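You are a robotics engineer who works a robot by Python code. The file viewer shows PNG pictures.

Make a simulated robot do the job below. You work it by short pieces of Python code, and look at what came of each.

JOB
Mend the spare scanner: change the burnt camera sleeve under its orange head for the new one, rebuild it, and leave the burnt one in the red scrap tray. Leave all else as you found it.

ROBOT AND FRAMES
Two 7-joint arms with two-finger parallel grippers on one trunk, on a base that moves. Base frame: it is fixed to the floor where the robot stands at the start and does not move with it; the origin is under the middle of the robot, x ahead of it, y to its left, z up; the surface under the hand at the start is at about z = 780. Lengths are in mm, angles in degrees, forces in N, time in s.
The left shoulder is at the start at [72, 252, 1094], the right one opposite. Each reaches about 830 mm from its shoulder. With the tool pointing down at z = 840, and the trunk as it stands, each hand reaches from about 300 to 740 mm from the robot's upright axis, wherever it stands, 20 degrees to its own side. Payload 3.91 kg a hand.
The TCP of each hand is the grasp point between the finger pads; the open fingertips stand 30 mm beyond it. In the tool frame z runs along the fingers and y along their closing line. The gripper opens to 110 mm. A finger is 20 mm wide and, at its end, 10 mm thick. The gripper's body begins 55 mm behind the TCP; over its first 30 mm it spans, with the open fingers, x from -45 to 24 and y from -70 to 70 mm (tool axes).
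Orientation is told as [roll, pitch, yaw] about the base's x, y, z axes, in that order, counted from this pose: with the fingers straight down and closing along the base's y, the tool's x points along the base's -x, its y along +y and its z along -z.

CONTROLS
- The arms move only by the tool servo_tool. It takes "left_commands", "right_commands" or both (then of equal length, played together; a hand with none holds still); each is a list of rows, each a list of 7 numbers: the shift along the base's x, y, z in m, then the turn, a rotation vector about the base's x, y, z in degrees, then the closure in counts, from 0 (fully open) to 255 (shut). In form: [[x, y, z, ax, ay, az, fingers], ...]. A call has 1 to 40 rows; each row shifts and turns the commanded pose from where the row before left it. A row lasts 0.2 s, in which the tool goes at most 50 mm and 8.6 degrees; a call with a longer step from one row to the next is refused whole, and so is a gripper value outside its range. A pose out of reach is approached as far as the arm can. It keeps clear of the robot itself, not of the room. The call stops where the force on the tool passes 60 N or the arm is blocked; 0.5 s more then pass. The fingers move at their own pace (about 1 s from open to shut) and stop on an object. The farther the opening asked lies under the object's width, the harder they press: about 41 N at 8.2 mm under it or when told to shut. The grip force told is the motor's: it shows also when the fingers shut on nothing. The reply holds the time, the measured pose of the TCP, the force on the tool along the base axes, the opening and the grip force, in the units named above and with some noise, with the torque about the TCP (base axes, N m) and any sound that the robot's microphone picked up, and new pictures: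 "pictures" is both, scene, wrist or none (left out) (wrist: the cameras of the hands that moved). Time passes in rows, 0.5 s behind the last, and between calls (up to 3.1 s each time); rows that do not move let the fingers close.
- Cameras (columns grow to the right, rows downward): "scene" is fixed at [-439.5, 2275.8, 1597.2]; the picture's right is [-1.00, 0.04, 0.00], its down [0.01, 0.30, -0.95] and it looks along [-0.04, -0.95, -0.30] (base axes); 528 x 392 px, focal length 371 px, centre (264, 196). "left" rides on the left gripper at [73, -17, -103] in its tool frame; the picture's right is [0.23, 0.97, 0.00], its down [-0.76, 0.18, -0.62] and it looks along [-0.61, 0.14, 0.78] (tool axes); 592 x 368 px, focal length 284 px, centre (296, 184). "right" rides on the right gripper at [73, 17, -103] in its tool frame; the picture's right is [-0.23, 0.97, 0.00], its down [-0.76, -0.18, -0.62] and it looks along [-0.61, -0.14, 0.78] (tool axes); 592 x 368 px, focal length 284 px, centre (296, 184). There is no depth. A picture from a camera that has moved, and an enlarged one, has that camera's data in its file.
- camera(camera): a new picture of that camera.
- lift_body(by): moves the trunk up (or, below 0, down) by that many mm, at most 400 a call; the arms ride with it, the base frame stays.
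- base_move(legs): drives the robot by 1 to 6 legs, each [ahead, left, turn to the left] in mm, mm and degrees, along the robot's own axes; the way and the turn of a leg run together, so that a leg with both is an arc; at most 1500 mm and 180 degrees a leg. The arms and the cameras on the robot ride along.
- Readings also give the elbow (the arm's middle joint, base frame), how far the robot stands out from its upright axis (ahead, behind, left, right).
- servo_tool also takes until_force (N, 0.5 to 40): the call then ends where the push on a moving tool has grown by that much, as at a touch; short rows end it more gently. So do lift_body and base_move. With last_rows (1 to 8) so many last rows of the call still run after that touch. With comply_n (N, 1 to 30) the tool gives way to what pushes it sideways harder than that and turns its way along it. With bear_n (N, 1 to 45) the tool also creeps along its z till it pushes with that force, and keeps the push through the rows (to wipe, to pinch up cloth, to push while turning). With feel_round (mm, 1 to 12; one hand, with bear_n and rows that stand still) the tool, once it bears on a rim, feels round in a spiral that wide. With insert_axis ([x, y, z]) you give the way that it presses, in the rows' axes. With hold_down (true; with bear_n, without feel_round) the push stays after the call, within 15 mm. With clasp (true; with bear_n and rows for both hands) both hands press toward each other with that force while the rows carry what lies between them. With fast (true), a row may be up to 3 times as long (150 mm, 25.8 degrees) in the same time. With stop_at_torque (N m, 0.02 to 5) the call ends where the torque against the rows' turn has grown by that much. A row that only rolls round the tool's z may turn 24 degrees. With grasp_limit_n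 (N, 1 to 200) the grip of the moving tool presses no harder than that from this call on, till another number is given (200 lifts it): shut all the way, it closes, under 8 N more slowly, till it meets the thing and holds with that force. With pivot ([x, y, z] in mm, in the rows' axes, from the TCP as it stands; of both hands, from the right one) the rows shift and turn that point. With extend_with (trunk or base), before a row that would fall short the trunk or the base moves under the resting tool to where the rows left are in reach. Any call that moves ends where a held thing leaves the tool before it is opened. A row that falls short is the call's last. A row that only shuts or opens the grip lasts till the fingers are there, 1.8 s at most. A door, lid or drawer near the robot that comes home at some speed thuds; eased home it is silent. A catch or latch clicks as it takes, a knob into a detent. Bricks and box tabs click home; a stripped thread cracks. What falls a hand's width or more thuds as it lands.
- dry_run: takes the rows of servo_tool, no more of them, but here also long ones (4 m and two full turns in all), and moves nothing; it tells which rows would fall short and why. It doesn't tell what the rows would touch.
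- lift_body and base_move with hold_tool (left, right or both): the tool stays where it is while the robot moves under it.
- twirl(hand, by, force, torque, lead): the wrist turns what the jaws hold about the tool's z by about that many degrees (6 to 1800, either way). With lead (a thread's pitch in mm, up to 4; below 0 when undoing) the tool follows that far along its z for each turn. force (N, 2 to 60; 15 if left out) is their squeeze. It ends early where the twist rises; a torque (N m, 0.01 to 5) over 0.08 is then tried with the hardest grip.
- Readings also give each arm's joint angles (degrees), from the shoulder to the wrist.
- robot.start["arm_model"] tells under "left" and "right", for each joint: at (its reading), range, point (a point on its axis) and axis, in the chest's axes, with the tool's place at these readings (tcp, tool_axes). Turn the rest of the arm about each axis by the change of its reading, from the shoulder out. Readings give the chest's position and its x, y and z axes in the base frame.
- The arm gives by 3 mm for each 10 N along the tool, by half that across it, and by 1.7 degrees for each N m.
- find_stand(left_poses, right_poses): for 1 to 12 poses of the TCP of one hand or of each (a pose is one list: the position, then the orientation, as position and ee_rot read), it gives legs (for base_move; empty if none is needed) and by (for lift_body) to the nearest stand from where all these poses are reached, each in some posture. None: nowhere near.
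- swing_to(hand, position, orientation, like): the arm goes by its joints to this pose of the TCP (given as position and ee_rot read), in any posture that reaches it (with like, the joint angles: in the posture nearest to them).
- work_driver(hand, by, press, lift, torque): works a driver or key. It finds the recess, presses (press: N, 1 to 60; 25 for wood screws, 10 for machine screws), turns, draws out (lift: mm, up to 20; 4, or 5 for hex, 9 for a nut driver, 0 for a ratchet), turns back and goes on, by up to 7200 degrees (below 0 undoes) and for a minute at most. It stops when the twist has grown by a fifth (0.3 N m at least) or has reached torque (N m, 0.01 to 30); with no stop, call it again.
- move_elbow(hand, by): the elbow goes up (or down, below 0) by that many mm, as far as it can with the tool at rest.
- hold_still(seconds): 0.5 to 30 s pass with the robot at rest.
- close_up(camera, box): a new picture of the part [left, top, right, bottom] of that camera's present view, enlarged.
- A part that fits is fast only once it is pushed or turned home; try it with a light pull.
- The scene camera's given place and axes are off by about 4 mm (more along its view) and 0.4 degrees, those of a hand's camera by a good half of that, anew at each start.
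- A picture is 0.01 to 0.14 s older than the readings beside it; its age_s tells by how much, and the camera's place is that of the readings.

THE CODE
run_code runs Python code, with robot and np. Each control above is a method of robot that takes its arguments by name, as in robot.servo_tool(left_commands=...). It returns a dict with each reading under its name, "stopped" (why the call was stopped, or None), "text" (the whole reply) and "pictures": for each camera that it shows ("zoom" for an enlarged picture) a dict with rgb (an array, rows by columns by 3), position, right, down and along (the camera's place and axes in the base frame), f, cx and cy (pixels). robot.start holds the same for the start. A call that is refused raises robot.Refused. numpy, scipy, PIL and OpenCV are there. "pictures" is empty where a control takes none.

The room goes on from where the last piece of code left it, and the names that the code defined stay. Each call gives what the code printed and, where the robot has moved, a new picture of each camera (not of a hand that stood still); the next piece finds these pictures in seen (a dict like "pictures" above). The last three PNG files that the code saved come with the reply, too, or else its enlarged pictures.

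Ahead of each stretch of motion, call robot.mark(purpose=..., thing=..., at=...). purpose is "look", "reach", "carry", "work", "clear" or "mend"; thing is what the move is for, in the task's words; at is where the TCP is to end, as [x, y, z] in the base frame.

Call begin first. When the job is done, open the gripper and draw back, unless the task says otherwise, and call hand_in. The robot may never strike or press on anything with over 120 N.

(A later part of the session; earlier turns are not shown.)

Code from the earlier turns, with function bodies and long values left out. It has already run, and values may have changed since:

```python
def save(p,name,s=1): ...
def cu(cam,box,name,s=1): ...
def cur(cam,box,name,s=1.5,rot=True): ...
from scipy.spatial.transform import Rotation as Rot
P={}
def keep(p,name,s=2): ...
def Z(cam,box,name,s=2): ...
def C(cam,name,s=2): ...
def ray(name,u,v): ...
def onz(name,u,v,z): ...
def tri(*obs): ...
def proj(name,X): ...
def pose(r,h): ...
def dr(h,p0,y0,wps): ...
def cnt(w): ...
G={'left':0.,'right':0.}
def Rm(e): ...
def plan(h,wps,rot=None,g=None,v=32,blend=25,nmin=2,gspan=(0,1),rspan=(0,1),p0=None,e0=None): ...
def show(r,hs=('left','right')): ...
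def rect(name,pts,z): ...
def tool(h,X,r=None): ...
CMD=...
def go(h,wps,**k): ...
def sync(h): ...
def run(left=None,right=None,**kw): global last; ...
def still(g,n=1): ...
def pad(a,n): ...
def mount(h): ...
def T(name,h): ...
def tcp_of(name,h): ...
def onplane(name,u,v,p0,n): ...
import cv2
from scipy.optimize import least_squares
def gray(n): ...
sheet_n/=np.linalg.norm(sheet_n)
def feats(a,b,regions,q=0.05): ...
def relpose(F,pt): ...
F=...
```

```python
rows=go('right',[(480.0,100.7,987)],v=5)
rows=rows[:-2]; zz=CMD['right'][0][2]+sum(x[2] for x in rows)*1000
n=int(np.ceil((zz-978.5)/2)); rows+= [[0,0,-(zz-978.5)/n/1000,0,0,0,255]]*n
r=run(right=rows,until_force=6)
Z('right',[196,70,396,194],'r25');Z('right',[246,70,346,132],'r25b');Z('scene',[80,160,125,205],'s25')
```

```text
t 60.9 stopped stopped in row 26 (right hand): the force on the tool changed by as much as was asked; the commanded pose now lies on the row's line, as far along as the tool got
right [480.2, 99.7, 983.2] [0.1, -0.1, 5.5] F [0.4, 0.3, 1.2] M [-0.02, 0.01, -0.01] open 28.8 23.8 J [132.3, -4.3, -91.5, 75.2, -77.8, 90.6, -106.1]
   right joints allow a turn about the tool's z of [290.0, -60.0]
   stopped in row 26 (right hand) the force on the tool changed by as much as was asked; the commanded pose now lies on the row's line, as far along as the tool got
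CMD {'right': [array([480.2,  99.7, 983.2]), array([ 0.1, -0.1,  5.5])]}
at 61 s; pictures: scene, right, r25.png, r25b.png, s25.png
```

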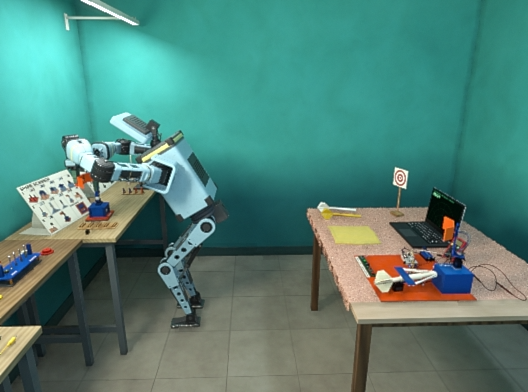

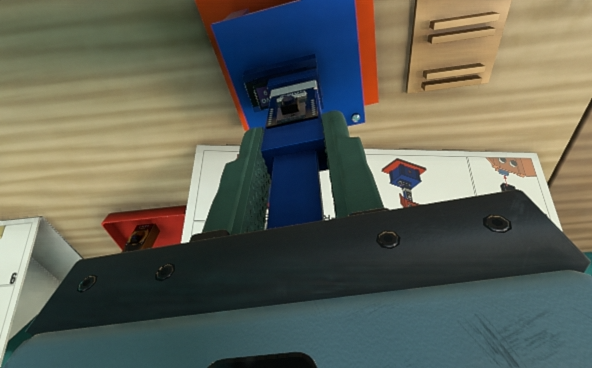

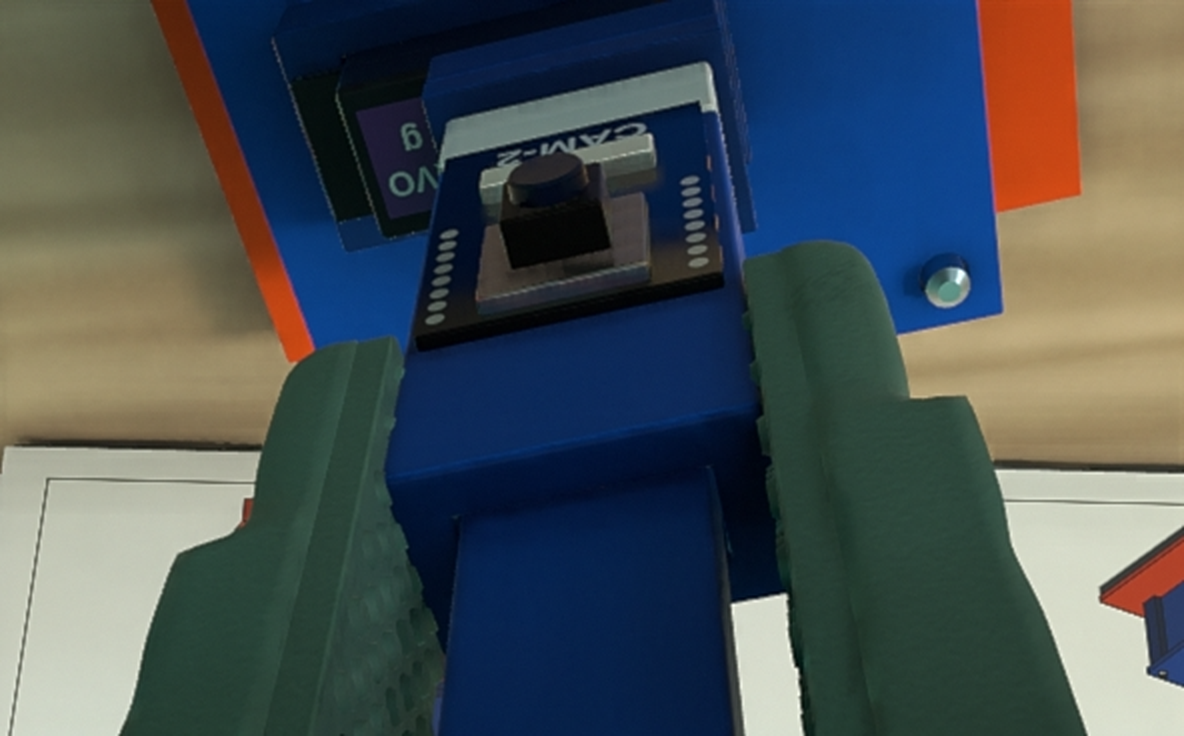

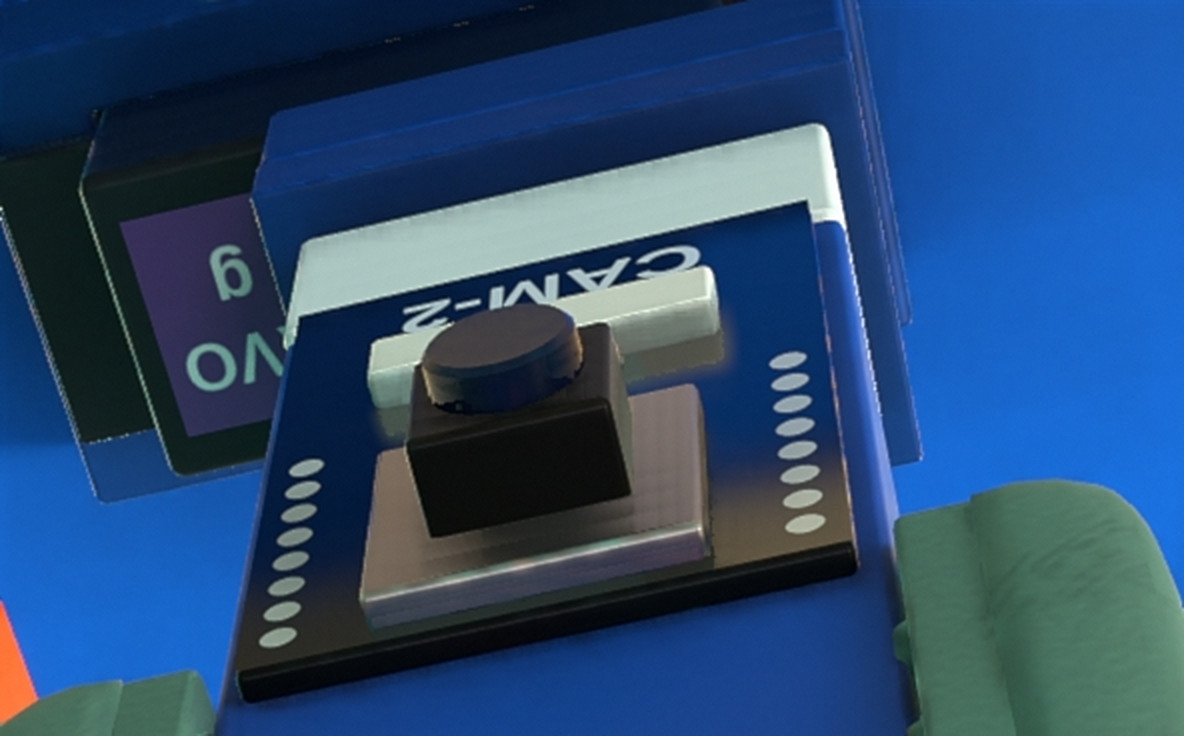

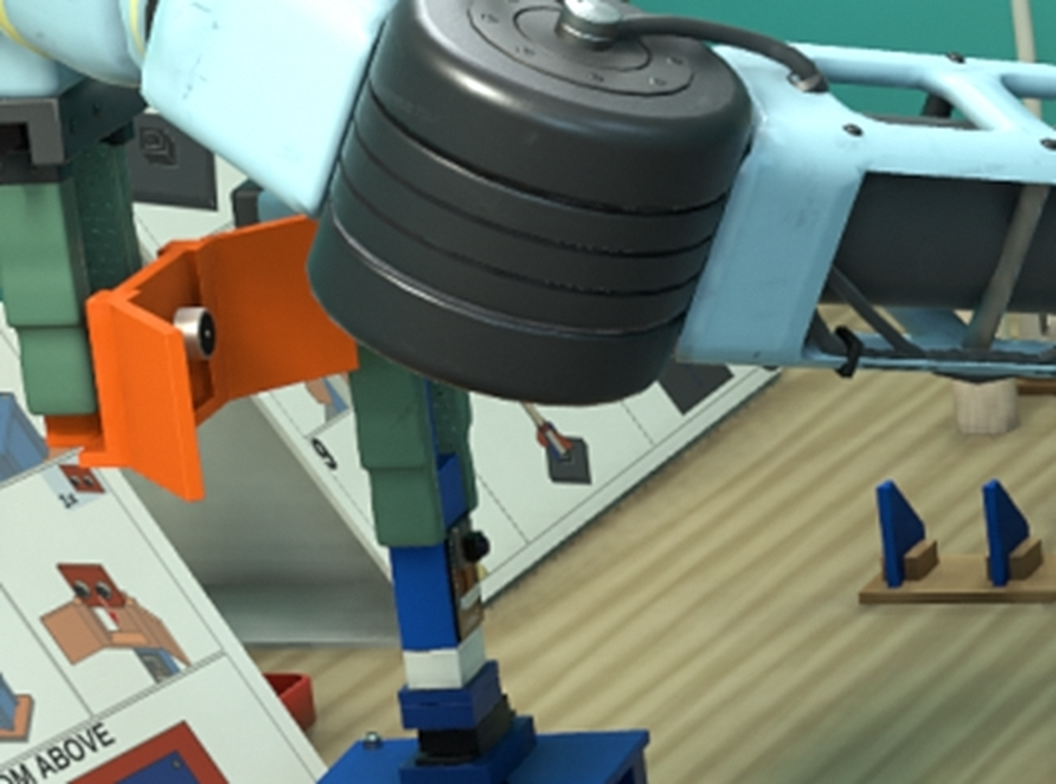

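```python
CMD['right']=[np.array([480,100.7,982.]),np.array([0,0,5.6])]
G0=G['right'];G['right']=cnt(52)
Rr=go('right',[(480,100.7,1115),(535,-135,1160)],rot=(0,0,40),v=36,blend=45,rspan=(0.3,1))
G['right']=G0
Lr=still(255,5)+go('left',[(479.4,100.1,1087)],v=36)
n=max(len(Lr),len(Rr))
t=robot.dry_run(left_commands=pad(Lr,n),right_commands=pad(Rr,n))['text'];print(n,t)
print(np.c_[np.cumsum(np.array(pad(Lr,n))[:,1])*1000+325, np.cumsum(np.array(pad(Rr,n))[:,:3],0)*1000+CMD['right'][0]])
if t.startswith('every row'):
    robot.mark(purpose='clear',thing='new camera sleeve',at=[535,-135,1160])
    r=run(right=still(cnt(52),1))
    robot.mark(purpose='carry',thing='orange head, back onto the mast (the right hand draws back)',at=[479.7,100.3,1017])
    r=run(left=Lr,right=Rr)
    Z('left',[200,110,400,240],'l26');Z('left',[200,0,400,124],'l26b');Z('scene',[80,160,125,205],'s26');Z('right',[472,90,592,165],'r26')
```

```text
14 every row is in reach
[[ 325.    480.    100.7   993.08]
 [ 325.    480.    100.7  1015.24]
 [ 325.    480.    100.7  1048.48]
 [ 325.    480.21   99.79 1081.67]
 [ 325.    483.6    85.27 1110.53]
 [ 314.29  490.44   55.95 1123.54]
 [ 292.87  497.87   24.12 1129.62]
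 [ 260.74  505.29   -7.7  1135.7 ]
 [ 228.61  512.72  -39.53 1141.77]
 [ 196.49  520.15  -71.35 1147.85]
 [ 164.36  527.57 -103.18 1153.92]
 [ 132.23  532.52 -124.39 1157.97]
 [ 110.81  535.   -135.   1160.  ]
 [ 100.1   535.   -135.   1160.  ]]
t 61.5 stopped None
right [480.2, 99.8, 983.1] [0.1, -0.1, 5.5] F [0.2, 0.7, 0.0] M [-0.02, -0.01, 0.02] open 51.8 0.0 J [132.3, -4.3, -91.5, 75.2, -77.8, 90.6, -106.0]
   left_mean force [0.11, 0.0, -0.39]
   right_mean force [-0.15, 0.08, 0.49]
   right joints allow a turn about the tool's z of [290.0, -60.0]
CMD {'right': [array([480. , 100.7, 982. ]), array([0. , 0. , 5.6])]}
t 64.7 stopped None
left [480.6, 101.0, 1088.6] [0.1, -0.1, 5.3] F [0.2, -0.4, -0.6] M [0.01, -0.02, -0.05] open 29.4 27.2 J [141.4, 26.8, -85.9, 95.8, 110.5, -101.4, 76.9]
right [534.2, -135.9, 1159.6] [0.2, -0.3, 40.1] F [0.7, -0.5, 0.3] M [0.03, -0.01, -0.01] open 51.8 0.0 J [144.6, 24.0, -82.3, 76.5, -71.1, 111.3, -162.4]
   left joints allow a turn about the tool's z of [250.0, -100.0]
   right joints allow a turn about the tool's z of [350.0, -10.0]
CMD {'left': [array([ 479.4,  100.1, 1087. ]), array([0. , 0. , 5.3])], 'right': [array([ 535., -135., 1160.]), array([ 0.,  0., 40.])]}
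at 65 s; pictures: scene, right, left, l26b.png, s26.png, r26.png
```

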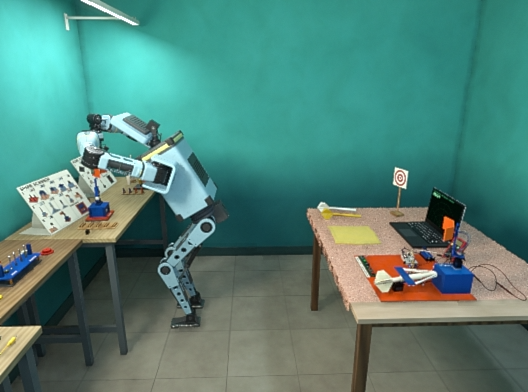

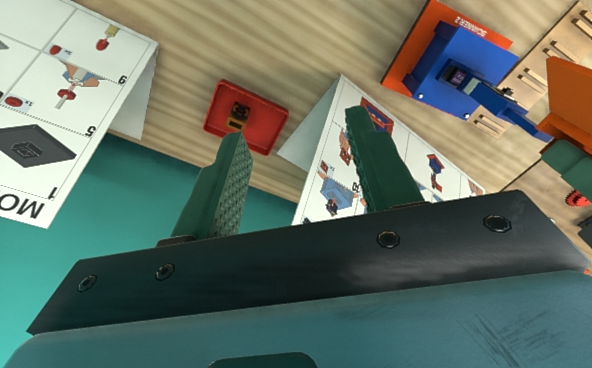

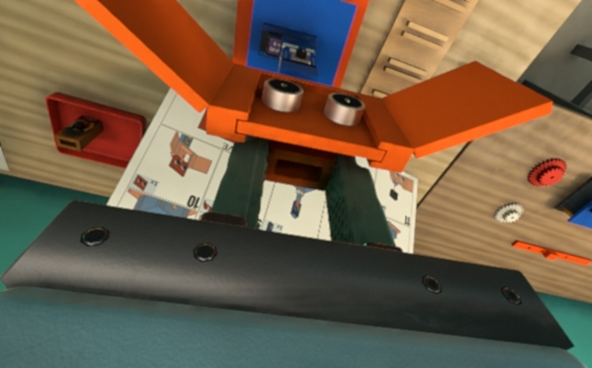

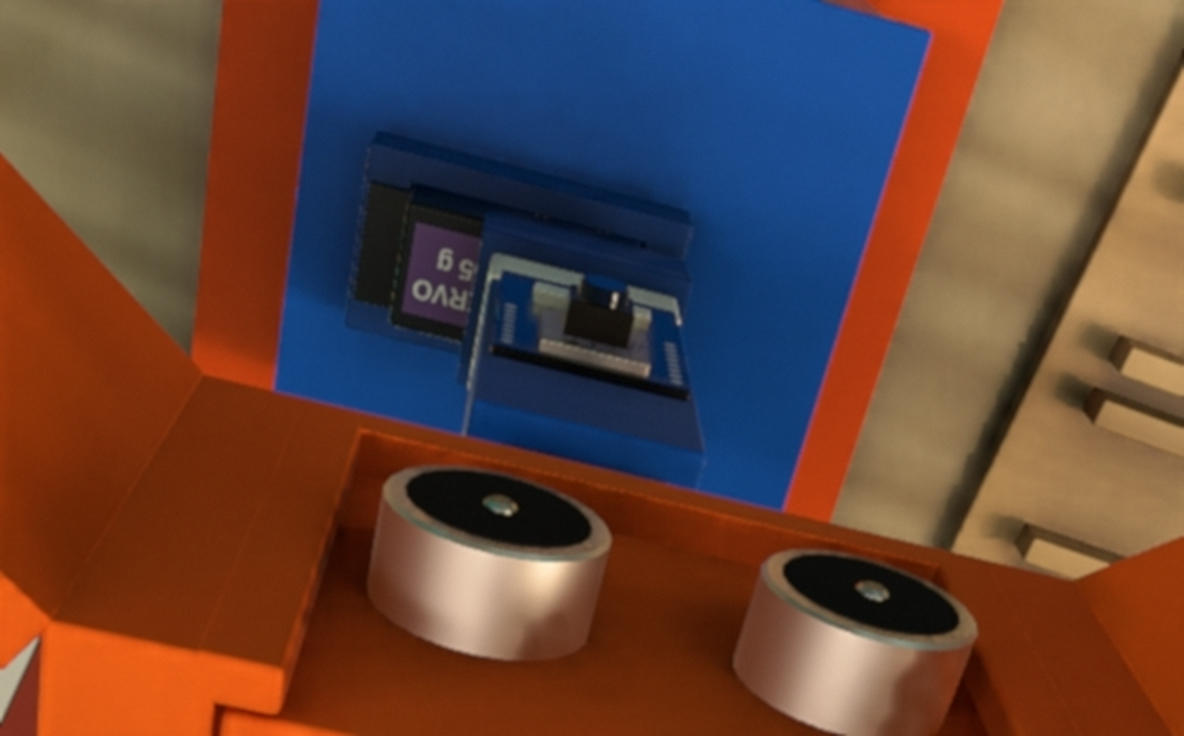

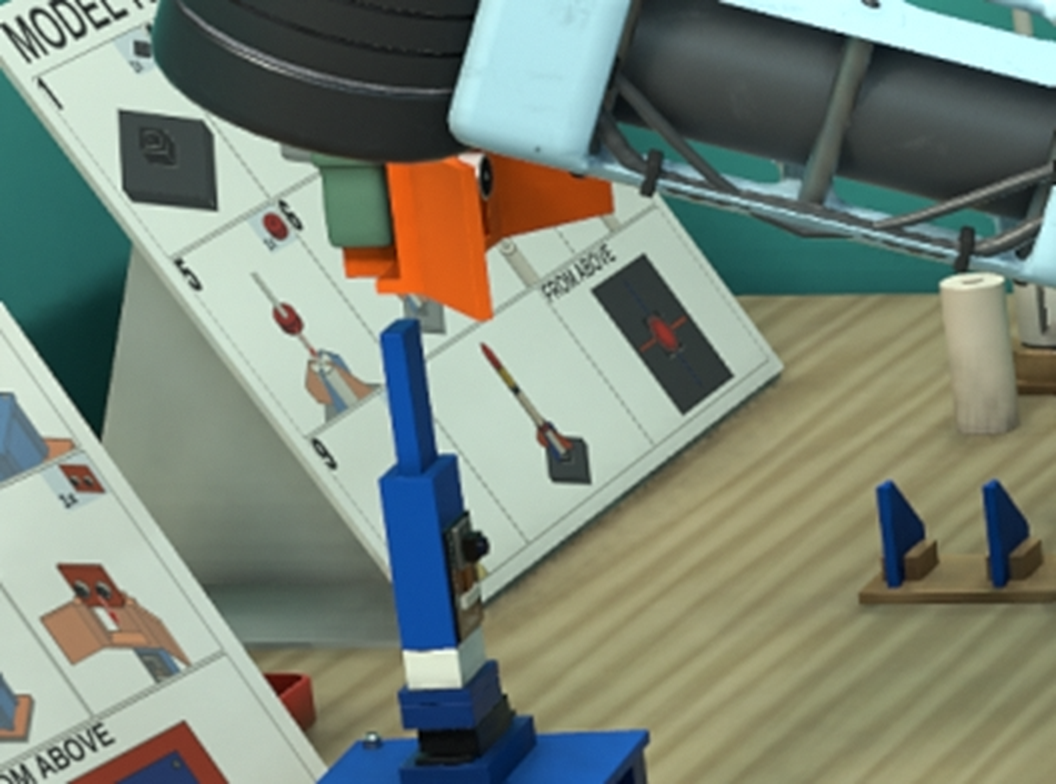

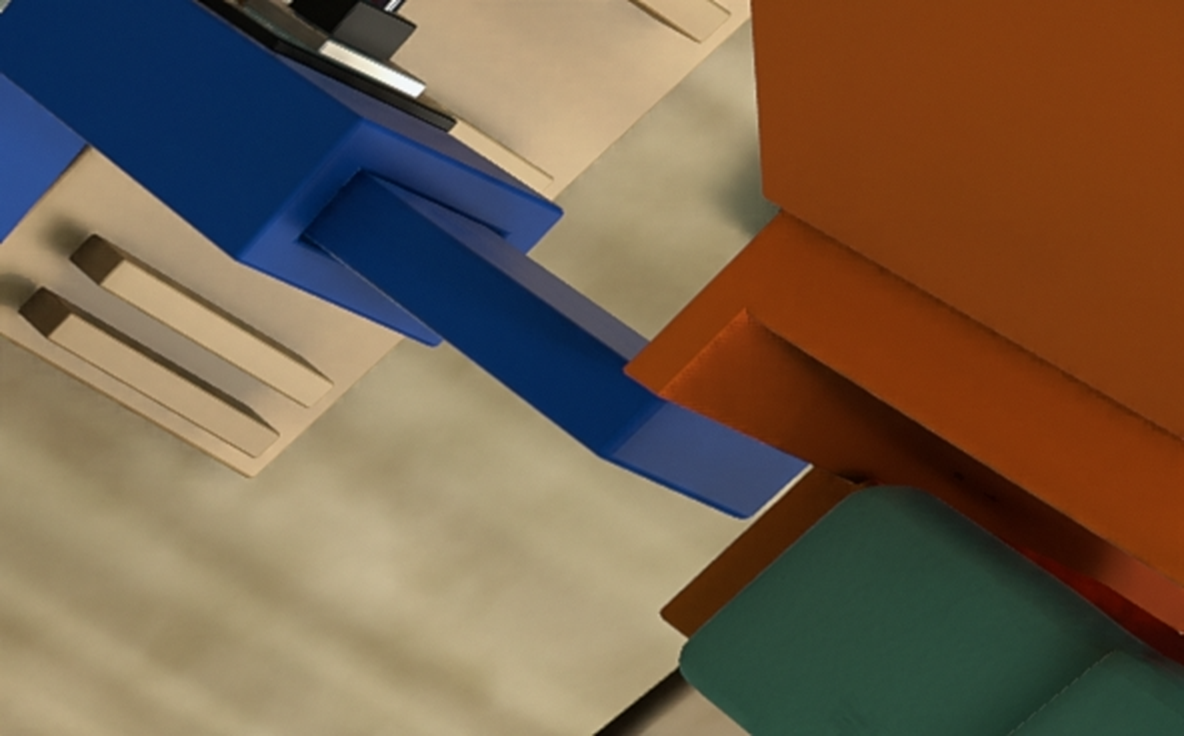

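```python
u=np.array([np.cos(np.radians(5.3)),np.sin(np.radians(5.3)),0]);v=np.array([-u[1],u[0],0])
def uv(X): X=np.array(X)-[479,100,0];return np.array([X@u,X@v])
print('mast top BR,BL,FL',[uv(onz('r26',*p,1026)) for p in [(603,459),(746,521),(812,463)]])
print('sleeve top BR,FR,FL,BL',[uv(onz('r26',*p,976)) for p in [(236,260),(362,120),(567,210),(436,348)]])
for z in (1045,1046,1047): print('socket bottom BR,FR',z,[uv(onz('r26',*p,z)) for p in [(657,613),(815,465)]])
def shift(a,b,box):
    ga,gb=[np.asarray(P[n]['rgb']).astype(np.float32) for n in (a,b)]
    f=lambda g:cv2.resize(np.clip(g[...,0]-g[...,2]-40,0,120),None,fx=8,fy=8,interpolation=cv2.INTER_CUBIC)
    A,B=f(ga),f(gb);x0,y0,x1,y1=[4*k for k in box]
    m=cv2.matchTemplate(B,A[y0:y1,x0:x1],cv2.TM_SQDIFF);loc=cv2.minMaxLoc(m)[2]
    return (np.array(loc)-[x0,y0])/4
d=shift('s9','s26',(490,490,540,535));d12=shift('s9','s12',(490,490,540,535));print(d,d12)
W=onplane('s9',523,524,(0,177,0),(0,1,0));print(W)
for n,dd in (('s26',d),('s12',d12)): print(n,onplane(n,523+dd[0],524+dd[1],(0,177,0),(0,1,0))-W)
F=feats('l12b','l26b',[([(350,120),(420,120),(470,220),(460,330),(340,330)],880),([(900,15),(945,15),(945,55),(900,55)],860),([(1070,320),(1180,320),(1180,470),(1070,470)],795),([(1005,515),(1050,515),(1050,545),(1005,545)],795)])
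F+=feats('l12','l26',[([(415,440),(700,490),(720,680),(385,650)],'sheet'),([(5,210),(160,210),(130,360),(60,520),(5,520)],'sheet')])
x=relpose(F,np.array([479.,100,1046]))
```

```text
mast top BR,BL,FL [array([ 3.22, -9.85]), array([3.13, 9.07]), array([-3.87,  9.31])]
sleeve top BR,FR,FL,BL [array([  8.55, -14.58]), array([ -8.84, -14.58]), array([-9.33, 14.64]), array([ 8.45, 14.92])]
socket bottom BR,FR 1045 [array([  9.89, -12.22]), array([ -6.57, -12.56])]
socket bottom BR,FR 1046 [array([  9.67, -13.4 ]), array([ -6.72, -13.73])]
socket bottom BR,FR 1047 [array([  9.45, -14.57]), array([ -6.86, -14.91])]
[ -31.5 -205. ] [ -28.  -206.5]
[414.66 177.   975.72]
s26 [ 1.02  0.   70.64]
s12 [-0.19  0.   71.14]
n 64 sig 0.45 d [ 0.97  0.43 -0.29  0.01  0.02  0.04] sd [0.1  0.1  0.12 0.03 0.03 0.01]
at 65 s; pictures: none, as the robot has not moved
```

```python
for n,ps,z in (('l11b',[(477,395),(709,448)],-117),('l26b',[(491,254),(678,297)],-187.6),('l26b',[(470,397),(706,453)],-111.6)):
    q=np.array([onz(T(n,'left'),*p,z) for p in ps]);print(n,q.mean(0),np.linalg.norm(q[1]-q[0]))
r=run(left=go('left',[(478.3,99.8,1078),(478.4,99.8,1054)],v=3.2,blend=1),until_force=3)
Z('left',[200,0,400,124],'l27b');Z('scene',[80,160,125,205],'s27');Z('right',[472,90,592,165],'r27')
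```

```text
l11b [  -8.29    1.42 -117.  ] 30.23416701170125
l26b [  -9.19    0.6  -187.6 ] 30.498030306952504
l26b [  -9.33    0.47 -111.6 ] 30.08615257765345
t 67.5 stopped None
left [479.4, 100.2, 1054.1] [0.1, -0.1, 5.3] F [0.4, -0.9, -0.3] M [0.02, -0.04, -0.01] open 29.4 27.4 J [138.3, 27.8, -87.1, 99.2, 107.7, -98.5, 78.4]
   left joints allow a turn about the tool's z of [250.0, -110.0]
CMD {'left': [array([ 478.4,   99.8, 1054. ]), array([0. , 0. , 5.3])]}
at 68 s; pictures: scene, left, l27b.png, s27.png, r27.png
```

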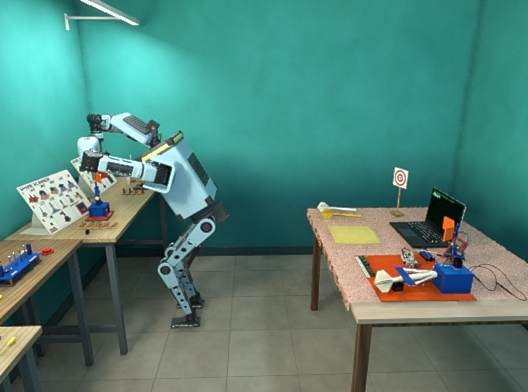

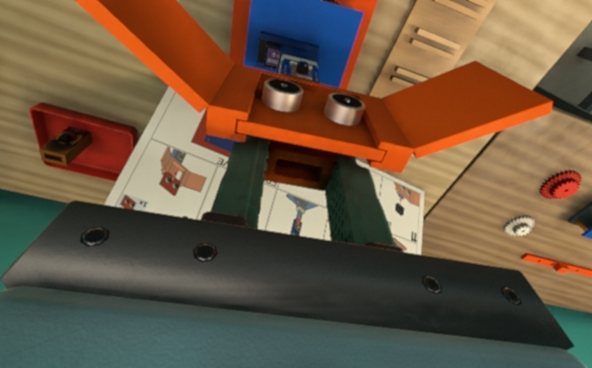

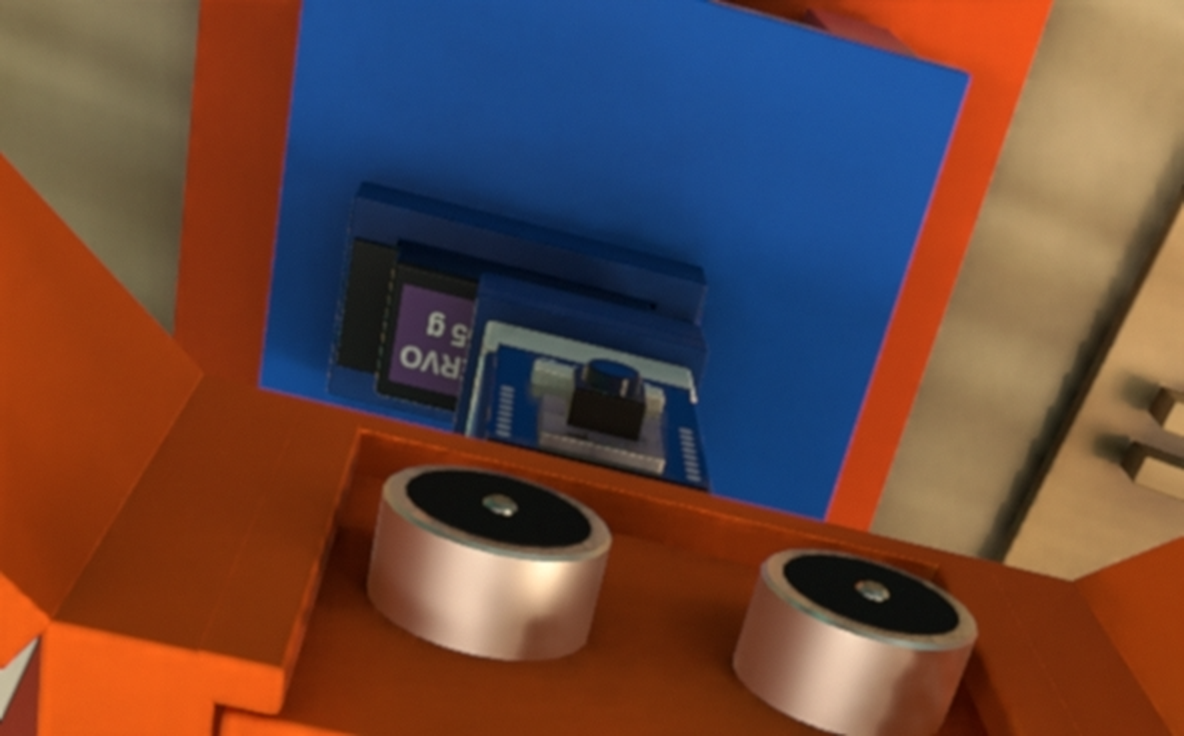

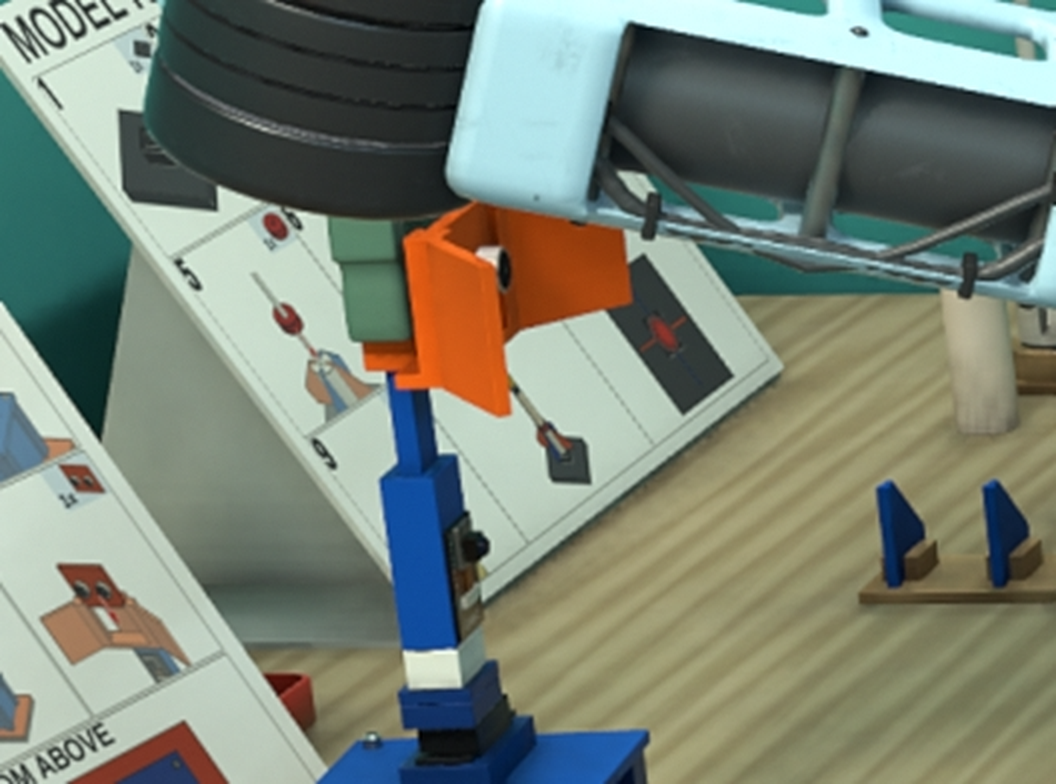

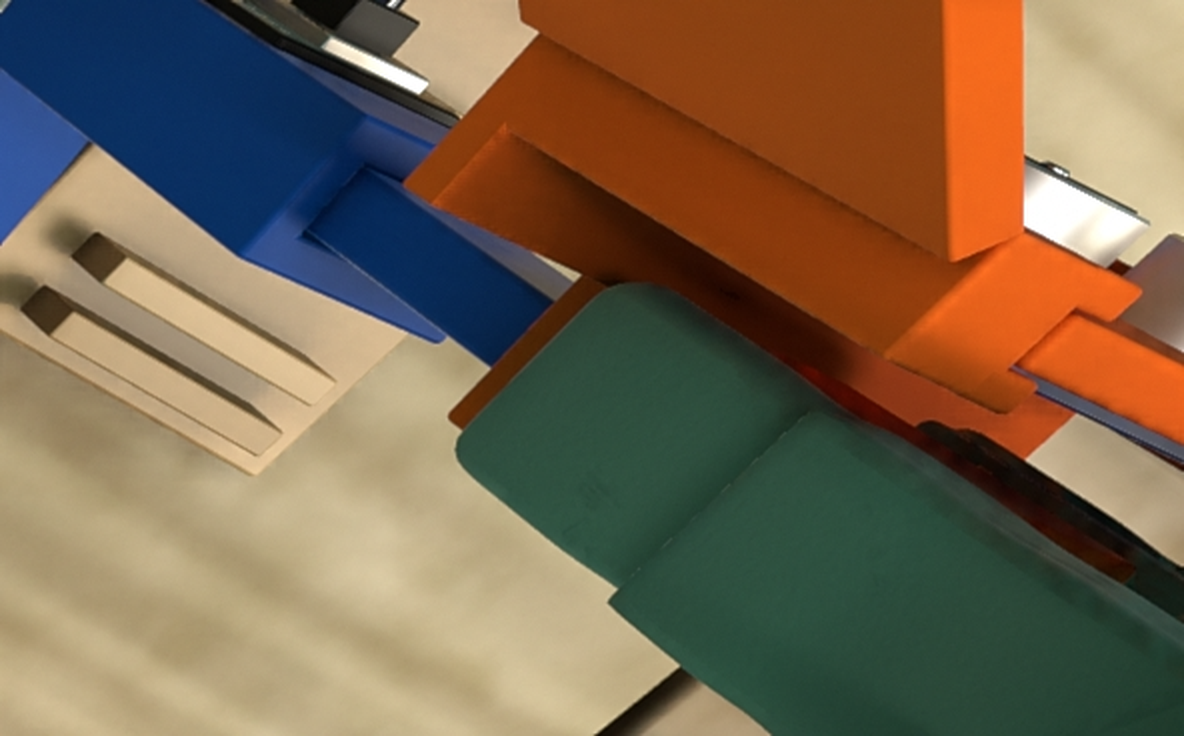

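```python
rows=[[0.00002,0,-d/1000,0,0,0,255] for d in (2,4,5,5,5,5,4,3,2,2,2,2)]
r=run(left=rows,until_force=6)
Z('left',[200,110,400,240],'l28');Z('scene',[80,160,125,205],'s28');Z('right',[452,70,592,157],'r28')
```

```text
t 70.7 stopped stopped in row 12 (left hand): the force on the tool changed by as much as was asked; the commanded pose now lies on the row's line, as far along as the tool got
left [480.0, 99.5, 1017.7] [0.1, -0.1, 5.3] F [0.1, -0.2, 1.6] M [-0.05, 0.02, 0.03] open 29.4 27.4 J [135.5, 28.6, -89.6, 102.0, 104.7, -94.7, 79.2]
   left joints allow a turn about the tool's z of [250.0, -110.0]
   stopped in row 12 (left hand) the force on the tool changed by as much as was asked; the commanded pose now lies on the row's line, as far along as the tool got
CMD {'left': [array([ 480. ,   99.5, 1017.7]), array([ 0.1, -0.1,  5.3])]}
at 71 s; pictures: scene, left, l28.png, s28.png, r28.png
```

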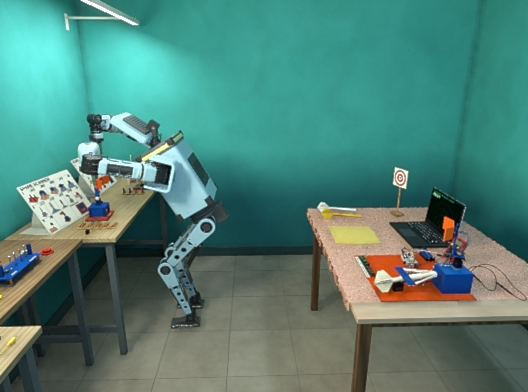

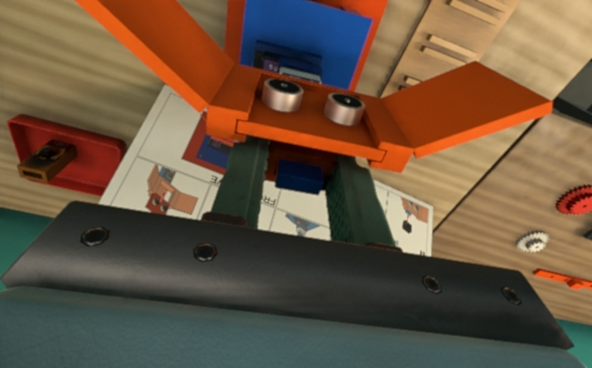

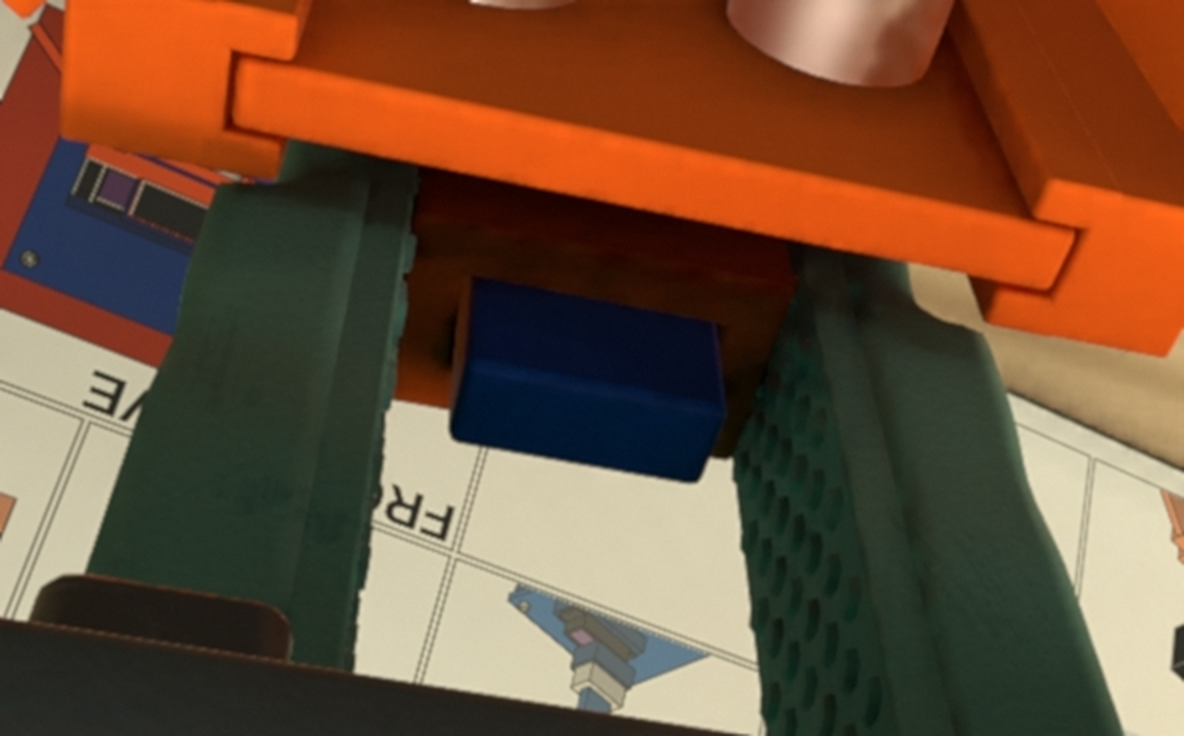

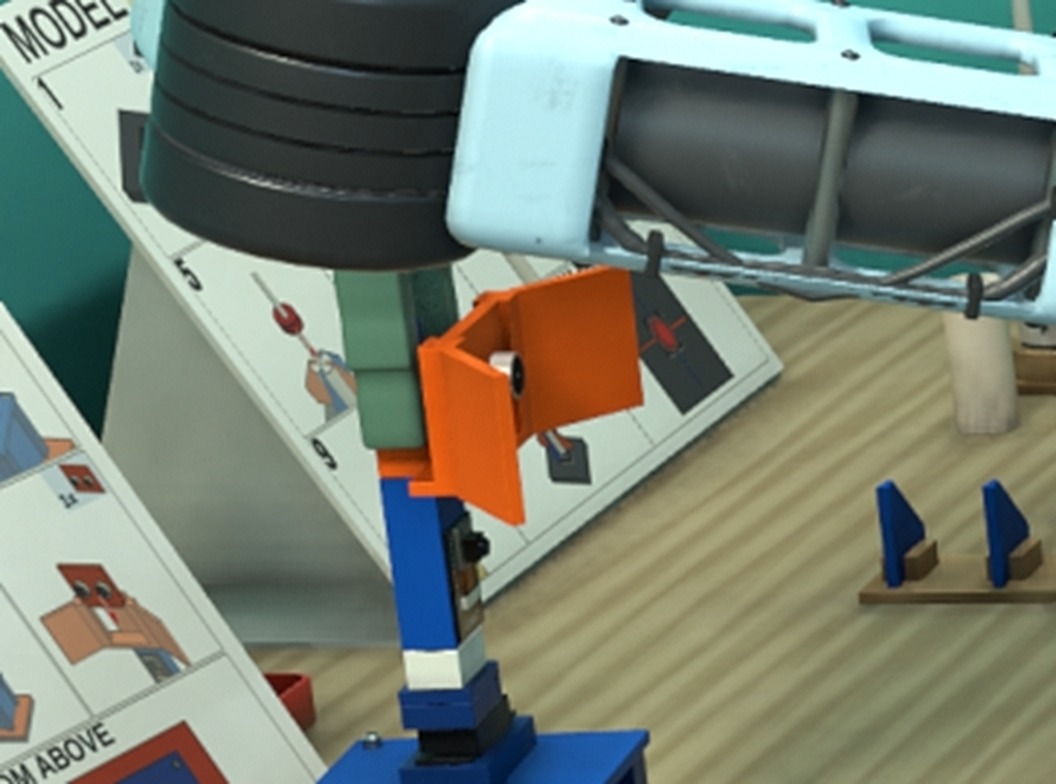

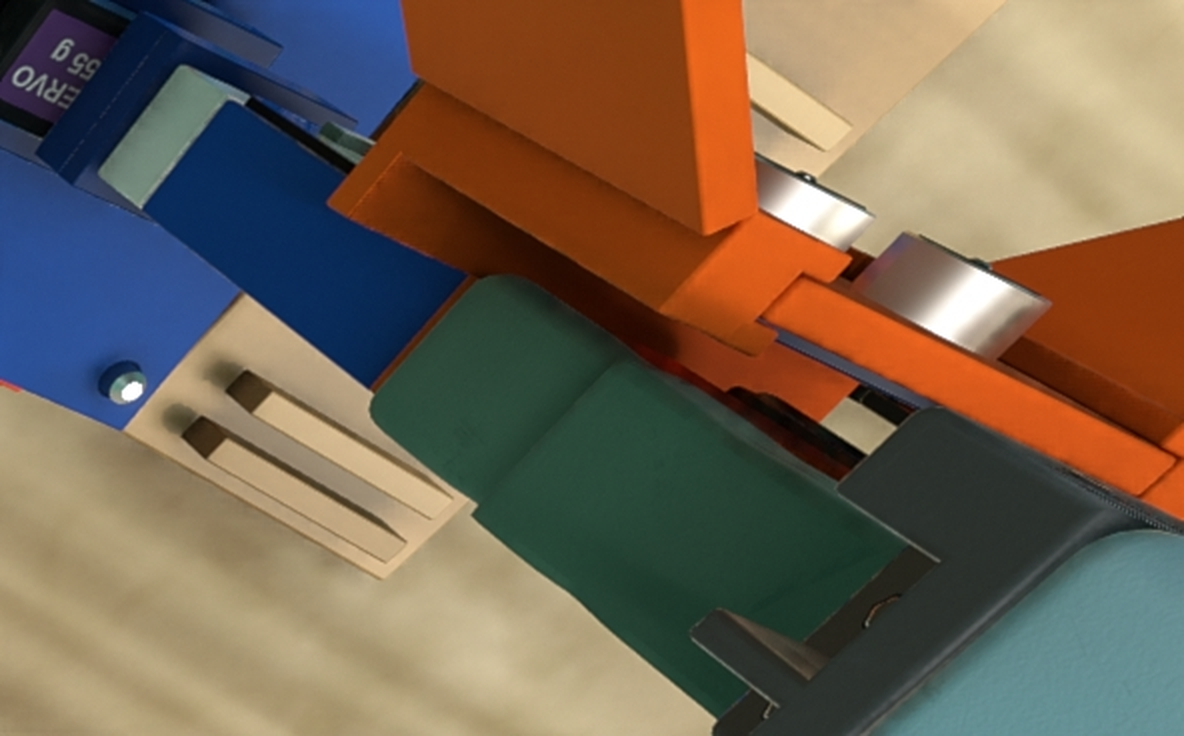

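```python
CMD['left']=[np.array([479.3,100,1017.]),np.array([0,0,5.3])]
robot.mark(purpose='clear',thing='orange head',at=[479.5,100,1070])
r=run(left=still(cnt(46),1))
robot.mark(purpose='reach',thing='black cap',at=[450,358,814])
r=run(left=go('left',[(479.8,100,1096),(470,200,1098),(450,358,1030),(450,358,846)],v=40,blend=[24,50,90]))
Z('left',[200,70,400,200],'l29')
```

```text
t 71.2 stopped None
left [479.1, 99.5, 1017.5] [0.1, -0.1, 5.3] F [0.1, 0.0, 0.2] M [-0.01, -0.01, -0.03] open 46.4 0.0 J [135.5, 28.7, -89.6, 102.2, 104.7, -94.7, 79.4]
   left_mean force [0.07, 0.26, 0.36]
   right_mean force [0.01, 0.13, 0.2]
   left joints allow a turn about the tool's z of [250.0, -110.0]
CMD {'left': [array([ 479.3,  100. , 1017. ]), array([0. , 0. , 5.3])]}
t 74.6 stopped None
left [451.1, 357.7, 847.2] [0.1, 0.0, 5.3] F [-0.2, 0.2, 0.6] M [0.03, -0.02, 0.0] open 46.4 0.1 J [116.9, 69.4, -96.3, 114.5, 84.9, -82.0, 50.7]
   left joints allow a turn about the tool's z of [220.0, -120.0]
CMD {'left': [array([450., 358., 846.]), array([0. , 0. , 5.3])]}
at 75 s; pictures: scene, left, l29.png
```

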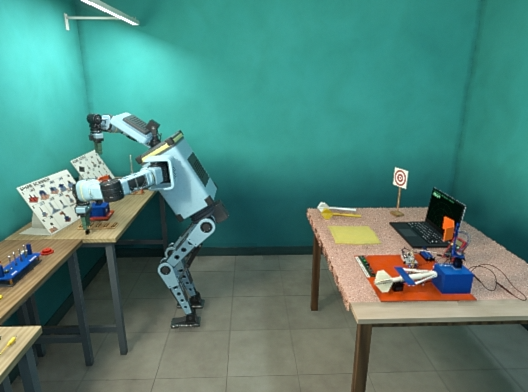

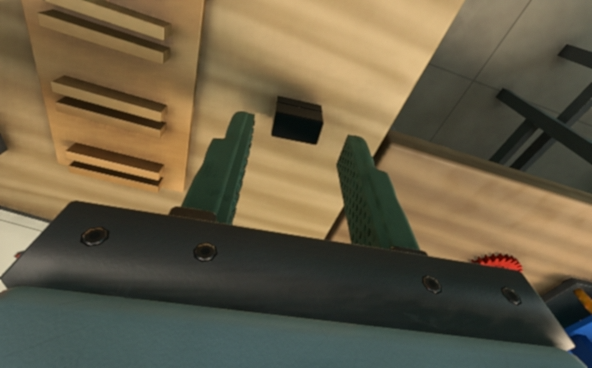

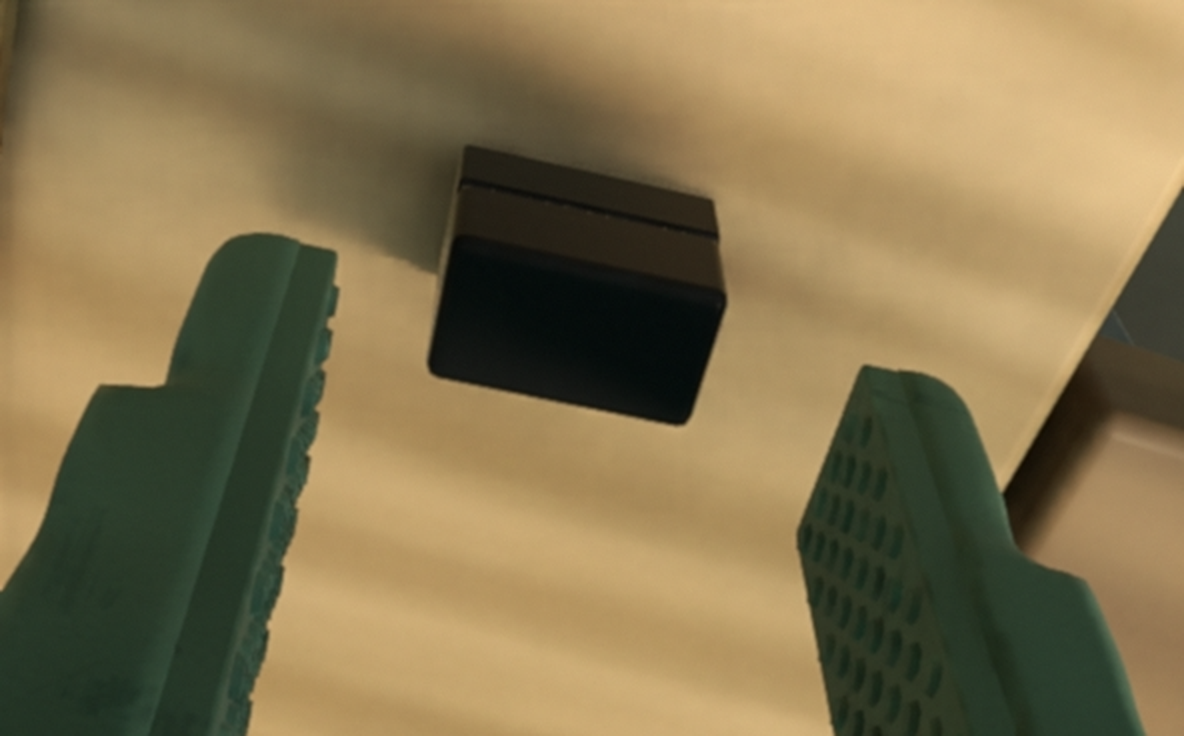

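```python
for z in (-43,-42,-41): rect(T('l29','left'),[(455,236),(729,293),(689,427),(426,374)],z)
for z in (-11,-10,-9): rect(T('l8','left'),[(428,187),(757,254),(706,398),(395,338)],z)
for z in (-11,-10,-9): print(z,onz(T('l7','left'),711,403,z),onz('l8T',706,398,z),onz('l7T',738,125,z-24),onz('l8T',735,117,z-24))
```

```text
z -43 c [  1.47   1.   -43.  ] sides [27.45, 15.62, 27.89, 15.44] yaw 0.33
z -42 c [  0.96   0.88 -42.  ] sides [27.26, 15.51, 27.7, 15.34] yaw 0.33
z -41 c [  0.45   0.76 -41.  ] sides [27.08, 15.4, 27.51, 15.23] yaw 0.33
z -11 c [  2.61   0.93 -11.  ] sides [27.94, 15.66, 28.22, 15.54] yaw -0.33
z -10 c [  1.95   0.78 -10.  ] sides [27.7, 15.52, 27.97, 15.4] yaw -0.33
z -9 c [ 1.29  0.62 -9.  ] sides [27.45, 15.38, 27.72, 15.26] yaw -0.33
-11 [ 10.97  15.62 -11.  ] [ 10.52  15.02 -11.  ] [ -4.41  15.54 -35.  ] [ -5.17  15.01 -35.  ]
-10 [ 10.23  15.33 -10.  ] [  9.79  14.74 -10.  ] [ -4.91  15.3  -34.  ] [ -5.66  14.78 -34.  ]
-9 [ 9.5  15.04 -9.  ] [ 9.06 14.46 -9.  ] [ -5.41  15.06 -33.  ] [ -6.15  14.55 -33.  ]
at 75 s; pictures: none, as the robot has not moved
```

```python
r=run(left=go('left',[(449.3,357.5,814.3)],v=12,g=cnt(37))+still(255,3),grasp_limit_n=40)
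Z('left',[200,110,400,240],'l30')
```

```text
t 76.9 stopped None
left [450.0, 356.9, 815.2] [0.1, 0.0, 5.3] F [1.0, -0.8, 0.2] M [-0.02, 0.0, 0.0] open 27.2 40.9 J [115.0, 68.5, -100.0, 113.5, 82.2, -77.3, 51.2]
   left_mean force [-0.22, 0.13, 0.17]
   right_mean force [-0.02, -0.18, -0.11]
   left joints allow a turn about the tool's z of [220.0, -120.0]
CMD {'left': [array([449.3, 357.5, 814.3]), array([0. , 0. , 5.3])]}
at 77 s; pictures: scene, left, l30.png
```

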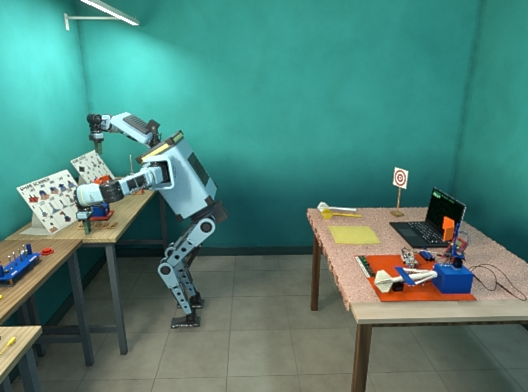

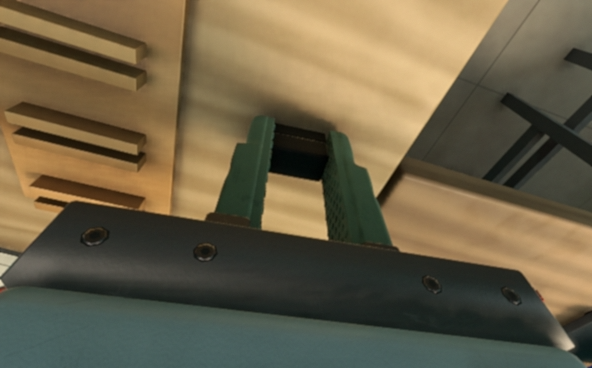

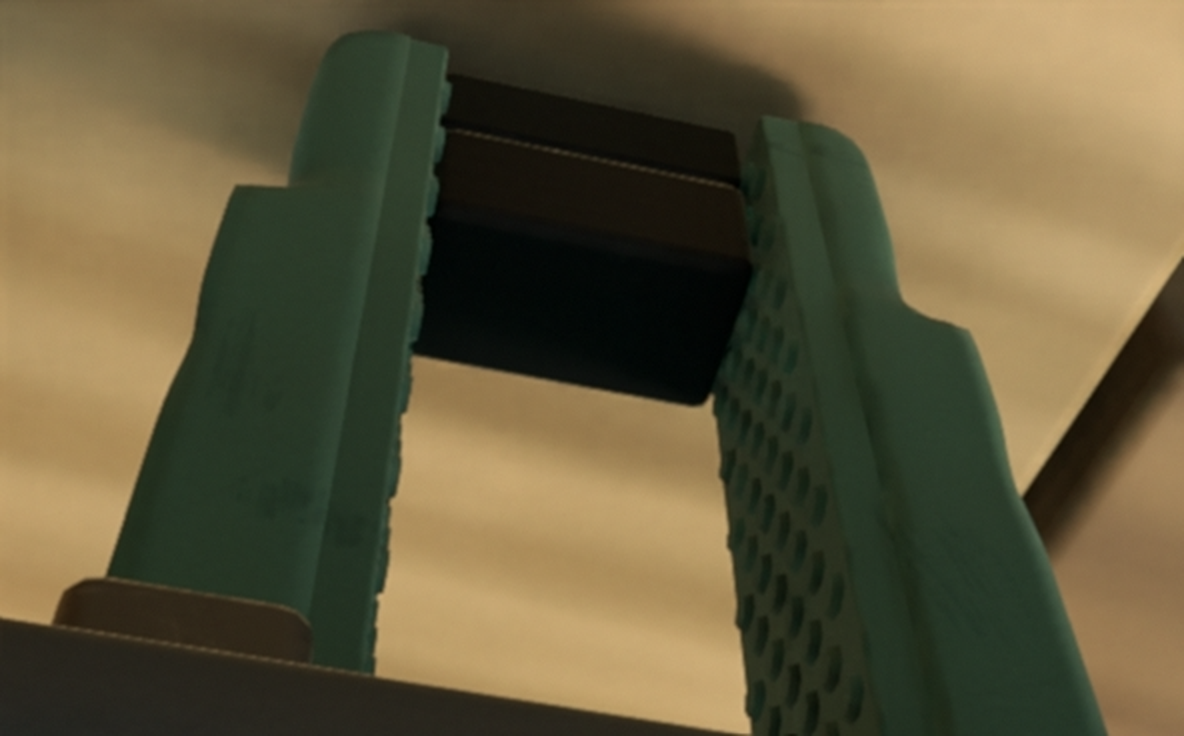

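```python
robot.mark(purpose='carry',thing='black cap, back onto the mast tip',at=[478.5,100.1,1050])
r=run(left=go('left',[(450,358,1040),(474,200,1100),(478.5,100.1,1096),(478.5,100.1,1074)],v=42,blend=[90,50,14]))
Z('left',[255,85,345,141],'l31');Z('scene',[80,160,125,205],'s31');Z('right',[502,110,592,166],'r31')
```

```text
t 80.2 stopped None
left [479.0, 99.8, 1076.8] [0.1, 0.0, 5.4] F [0.6, 0.4, -0.2] M [-0.01, 0.02, -0.01] open 27.2 40.8 J [140.0, 27.2, -85.8, 97.6, 109.5, -100.6, 78.1]
   left joints allow a turn about the tool's z of [250.0, -110.0]
CMD {'left': [array([ 478.5,  100.1, 1074. ]), array([0. , 0. , 5.3])]}
at 80 s; pictures: scene, left, l31.png, s31.png, r31.png
```

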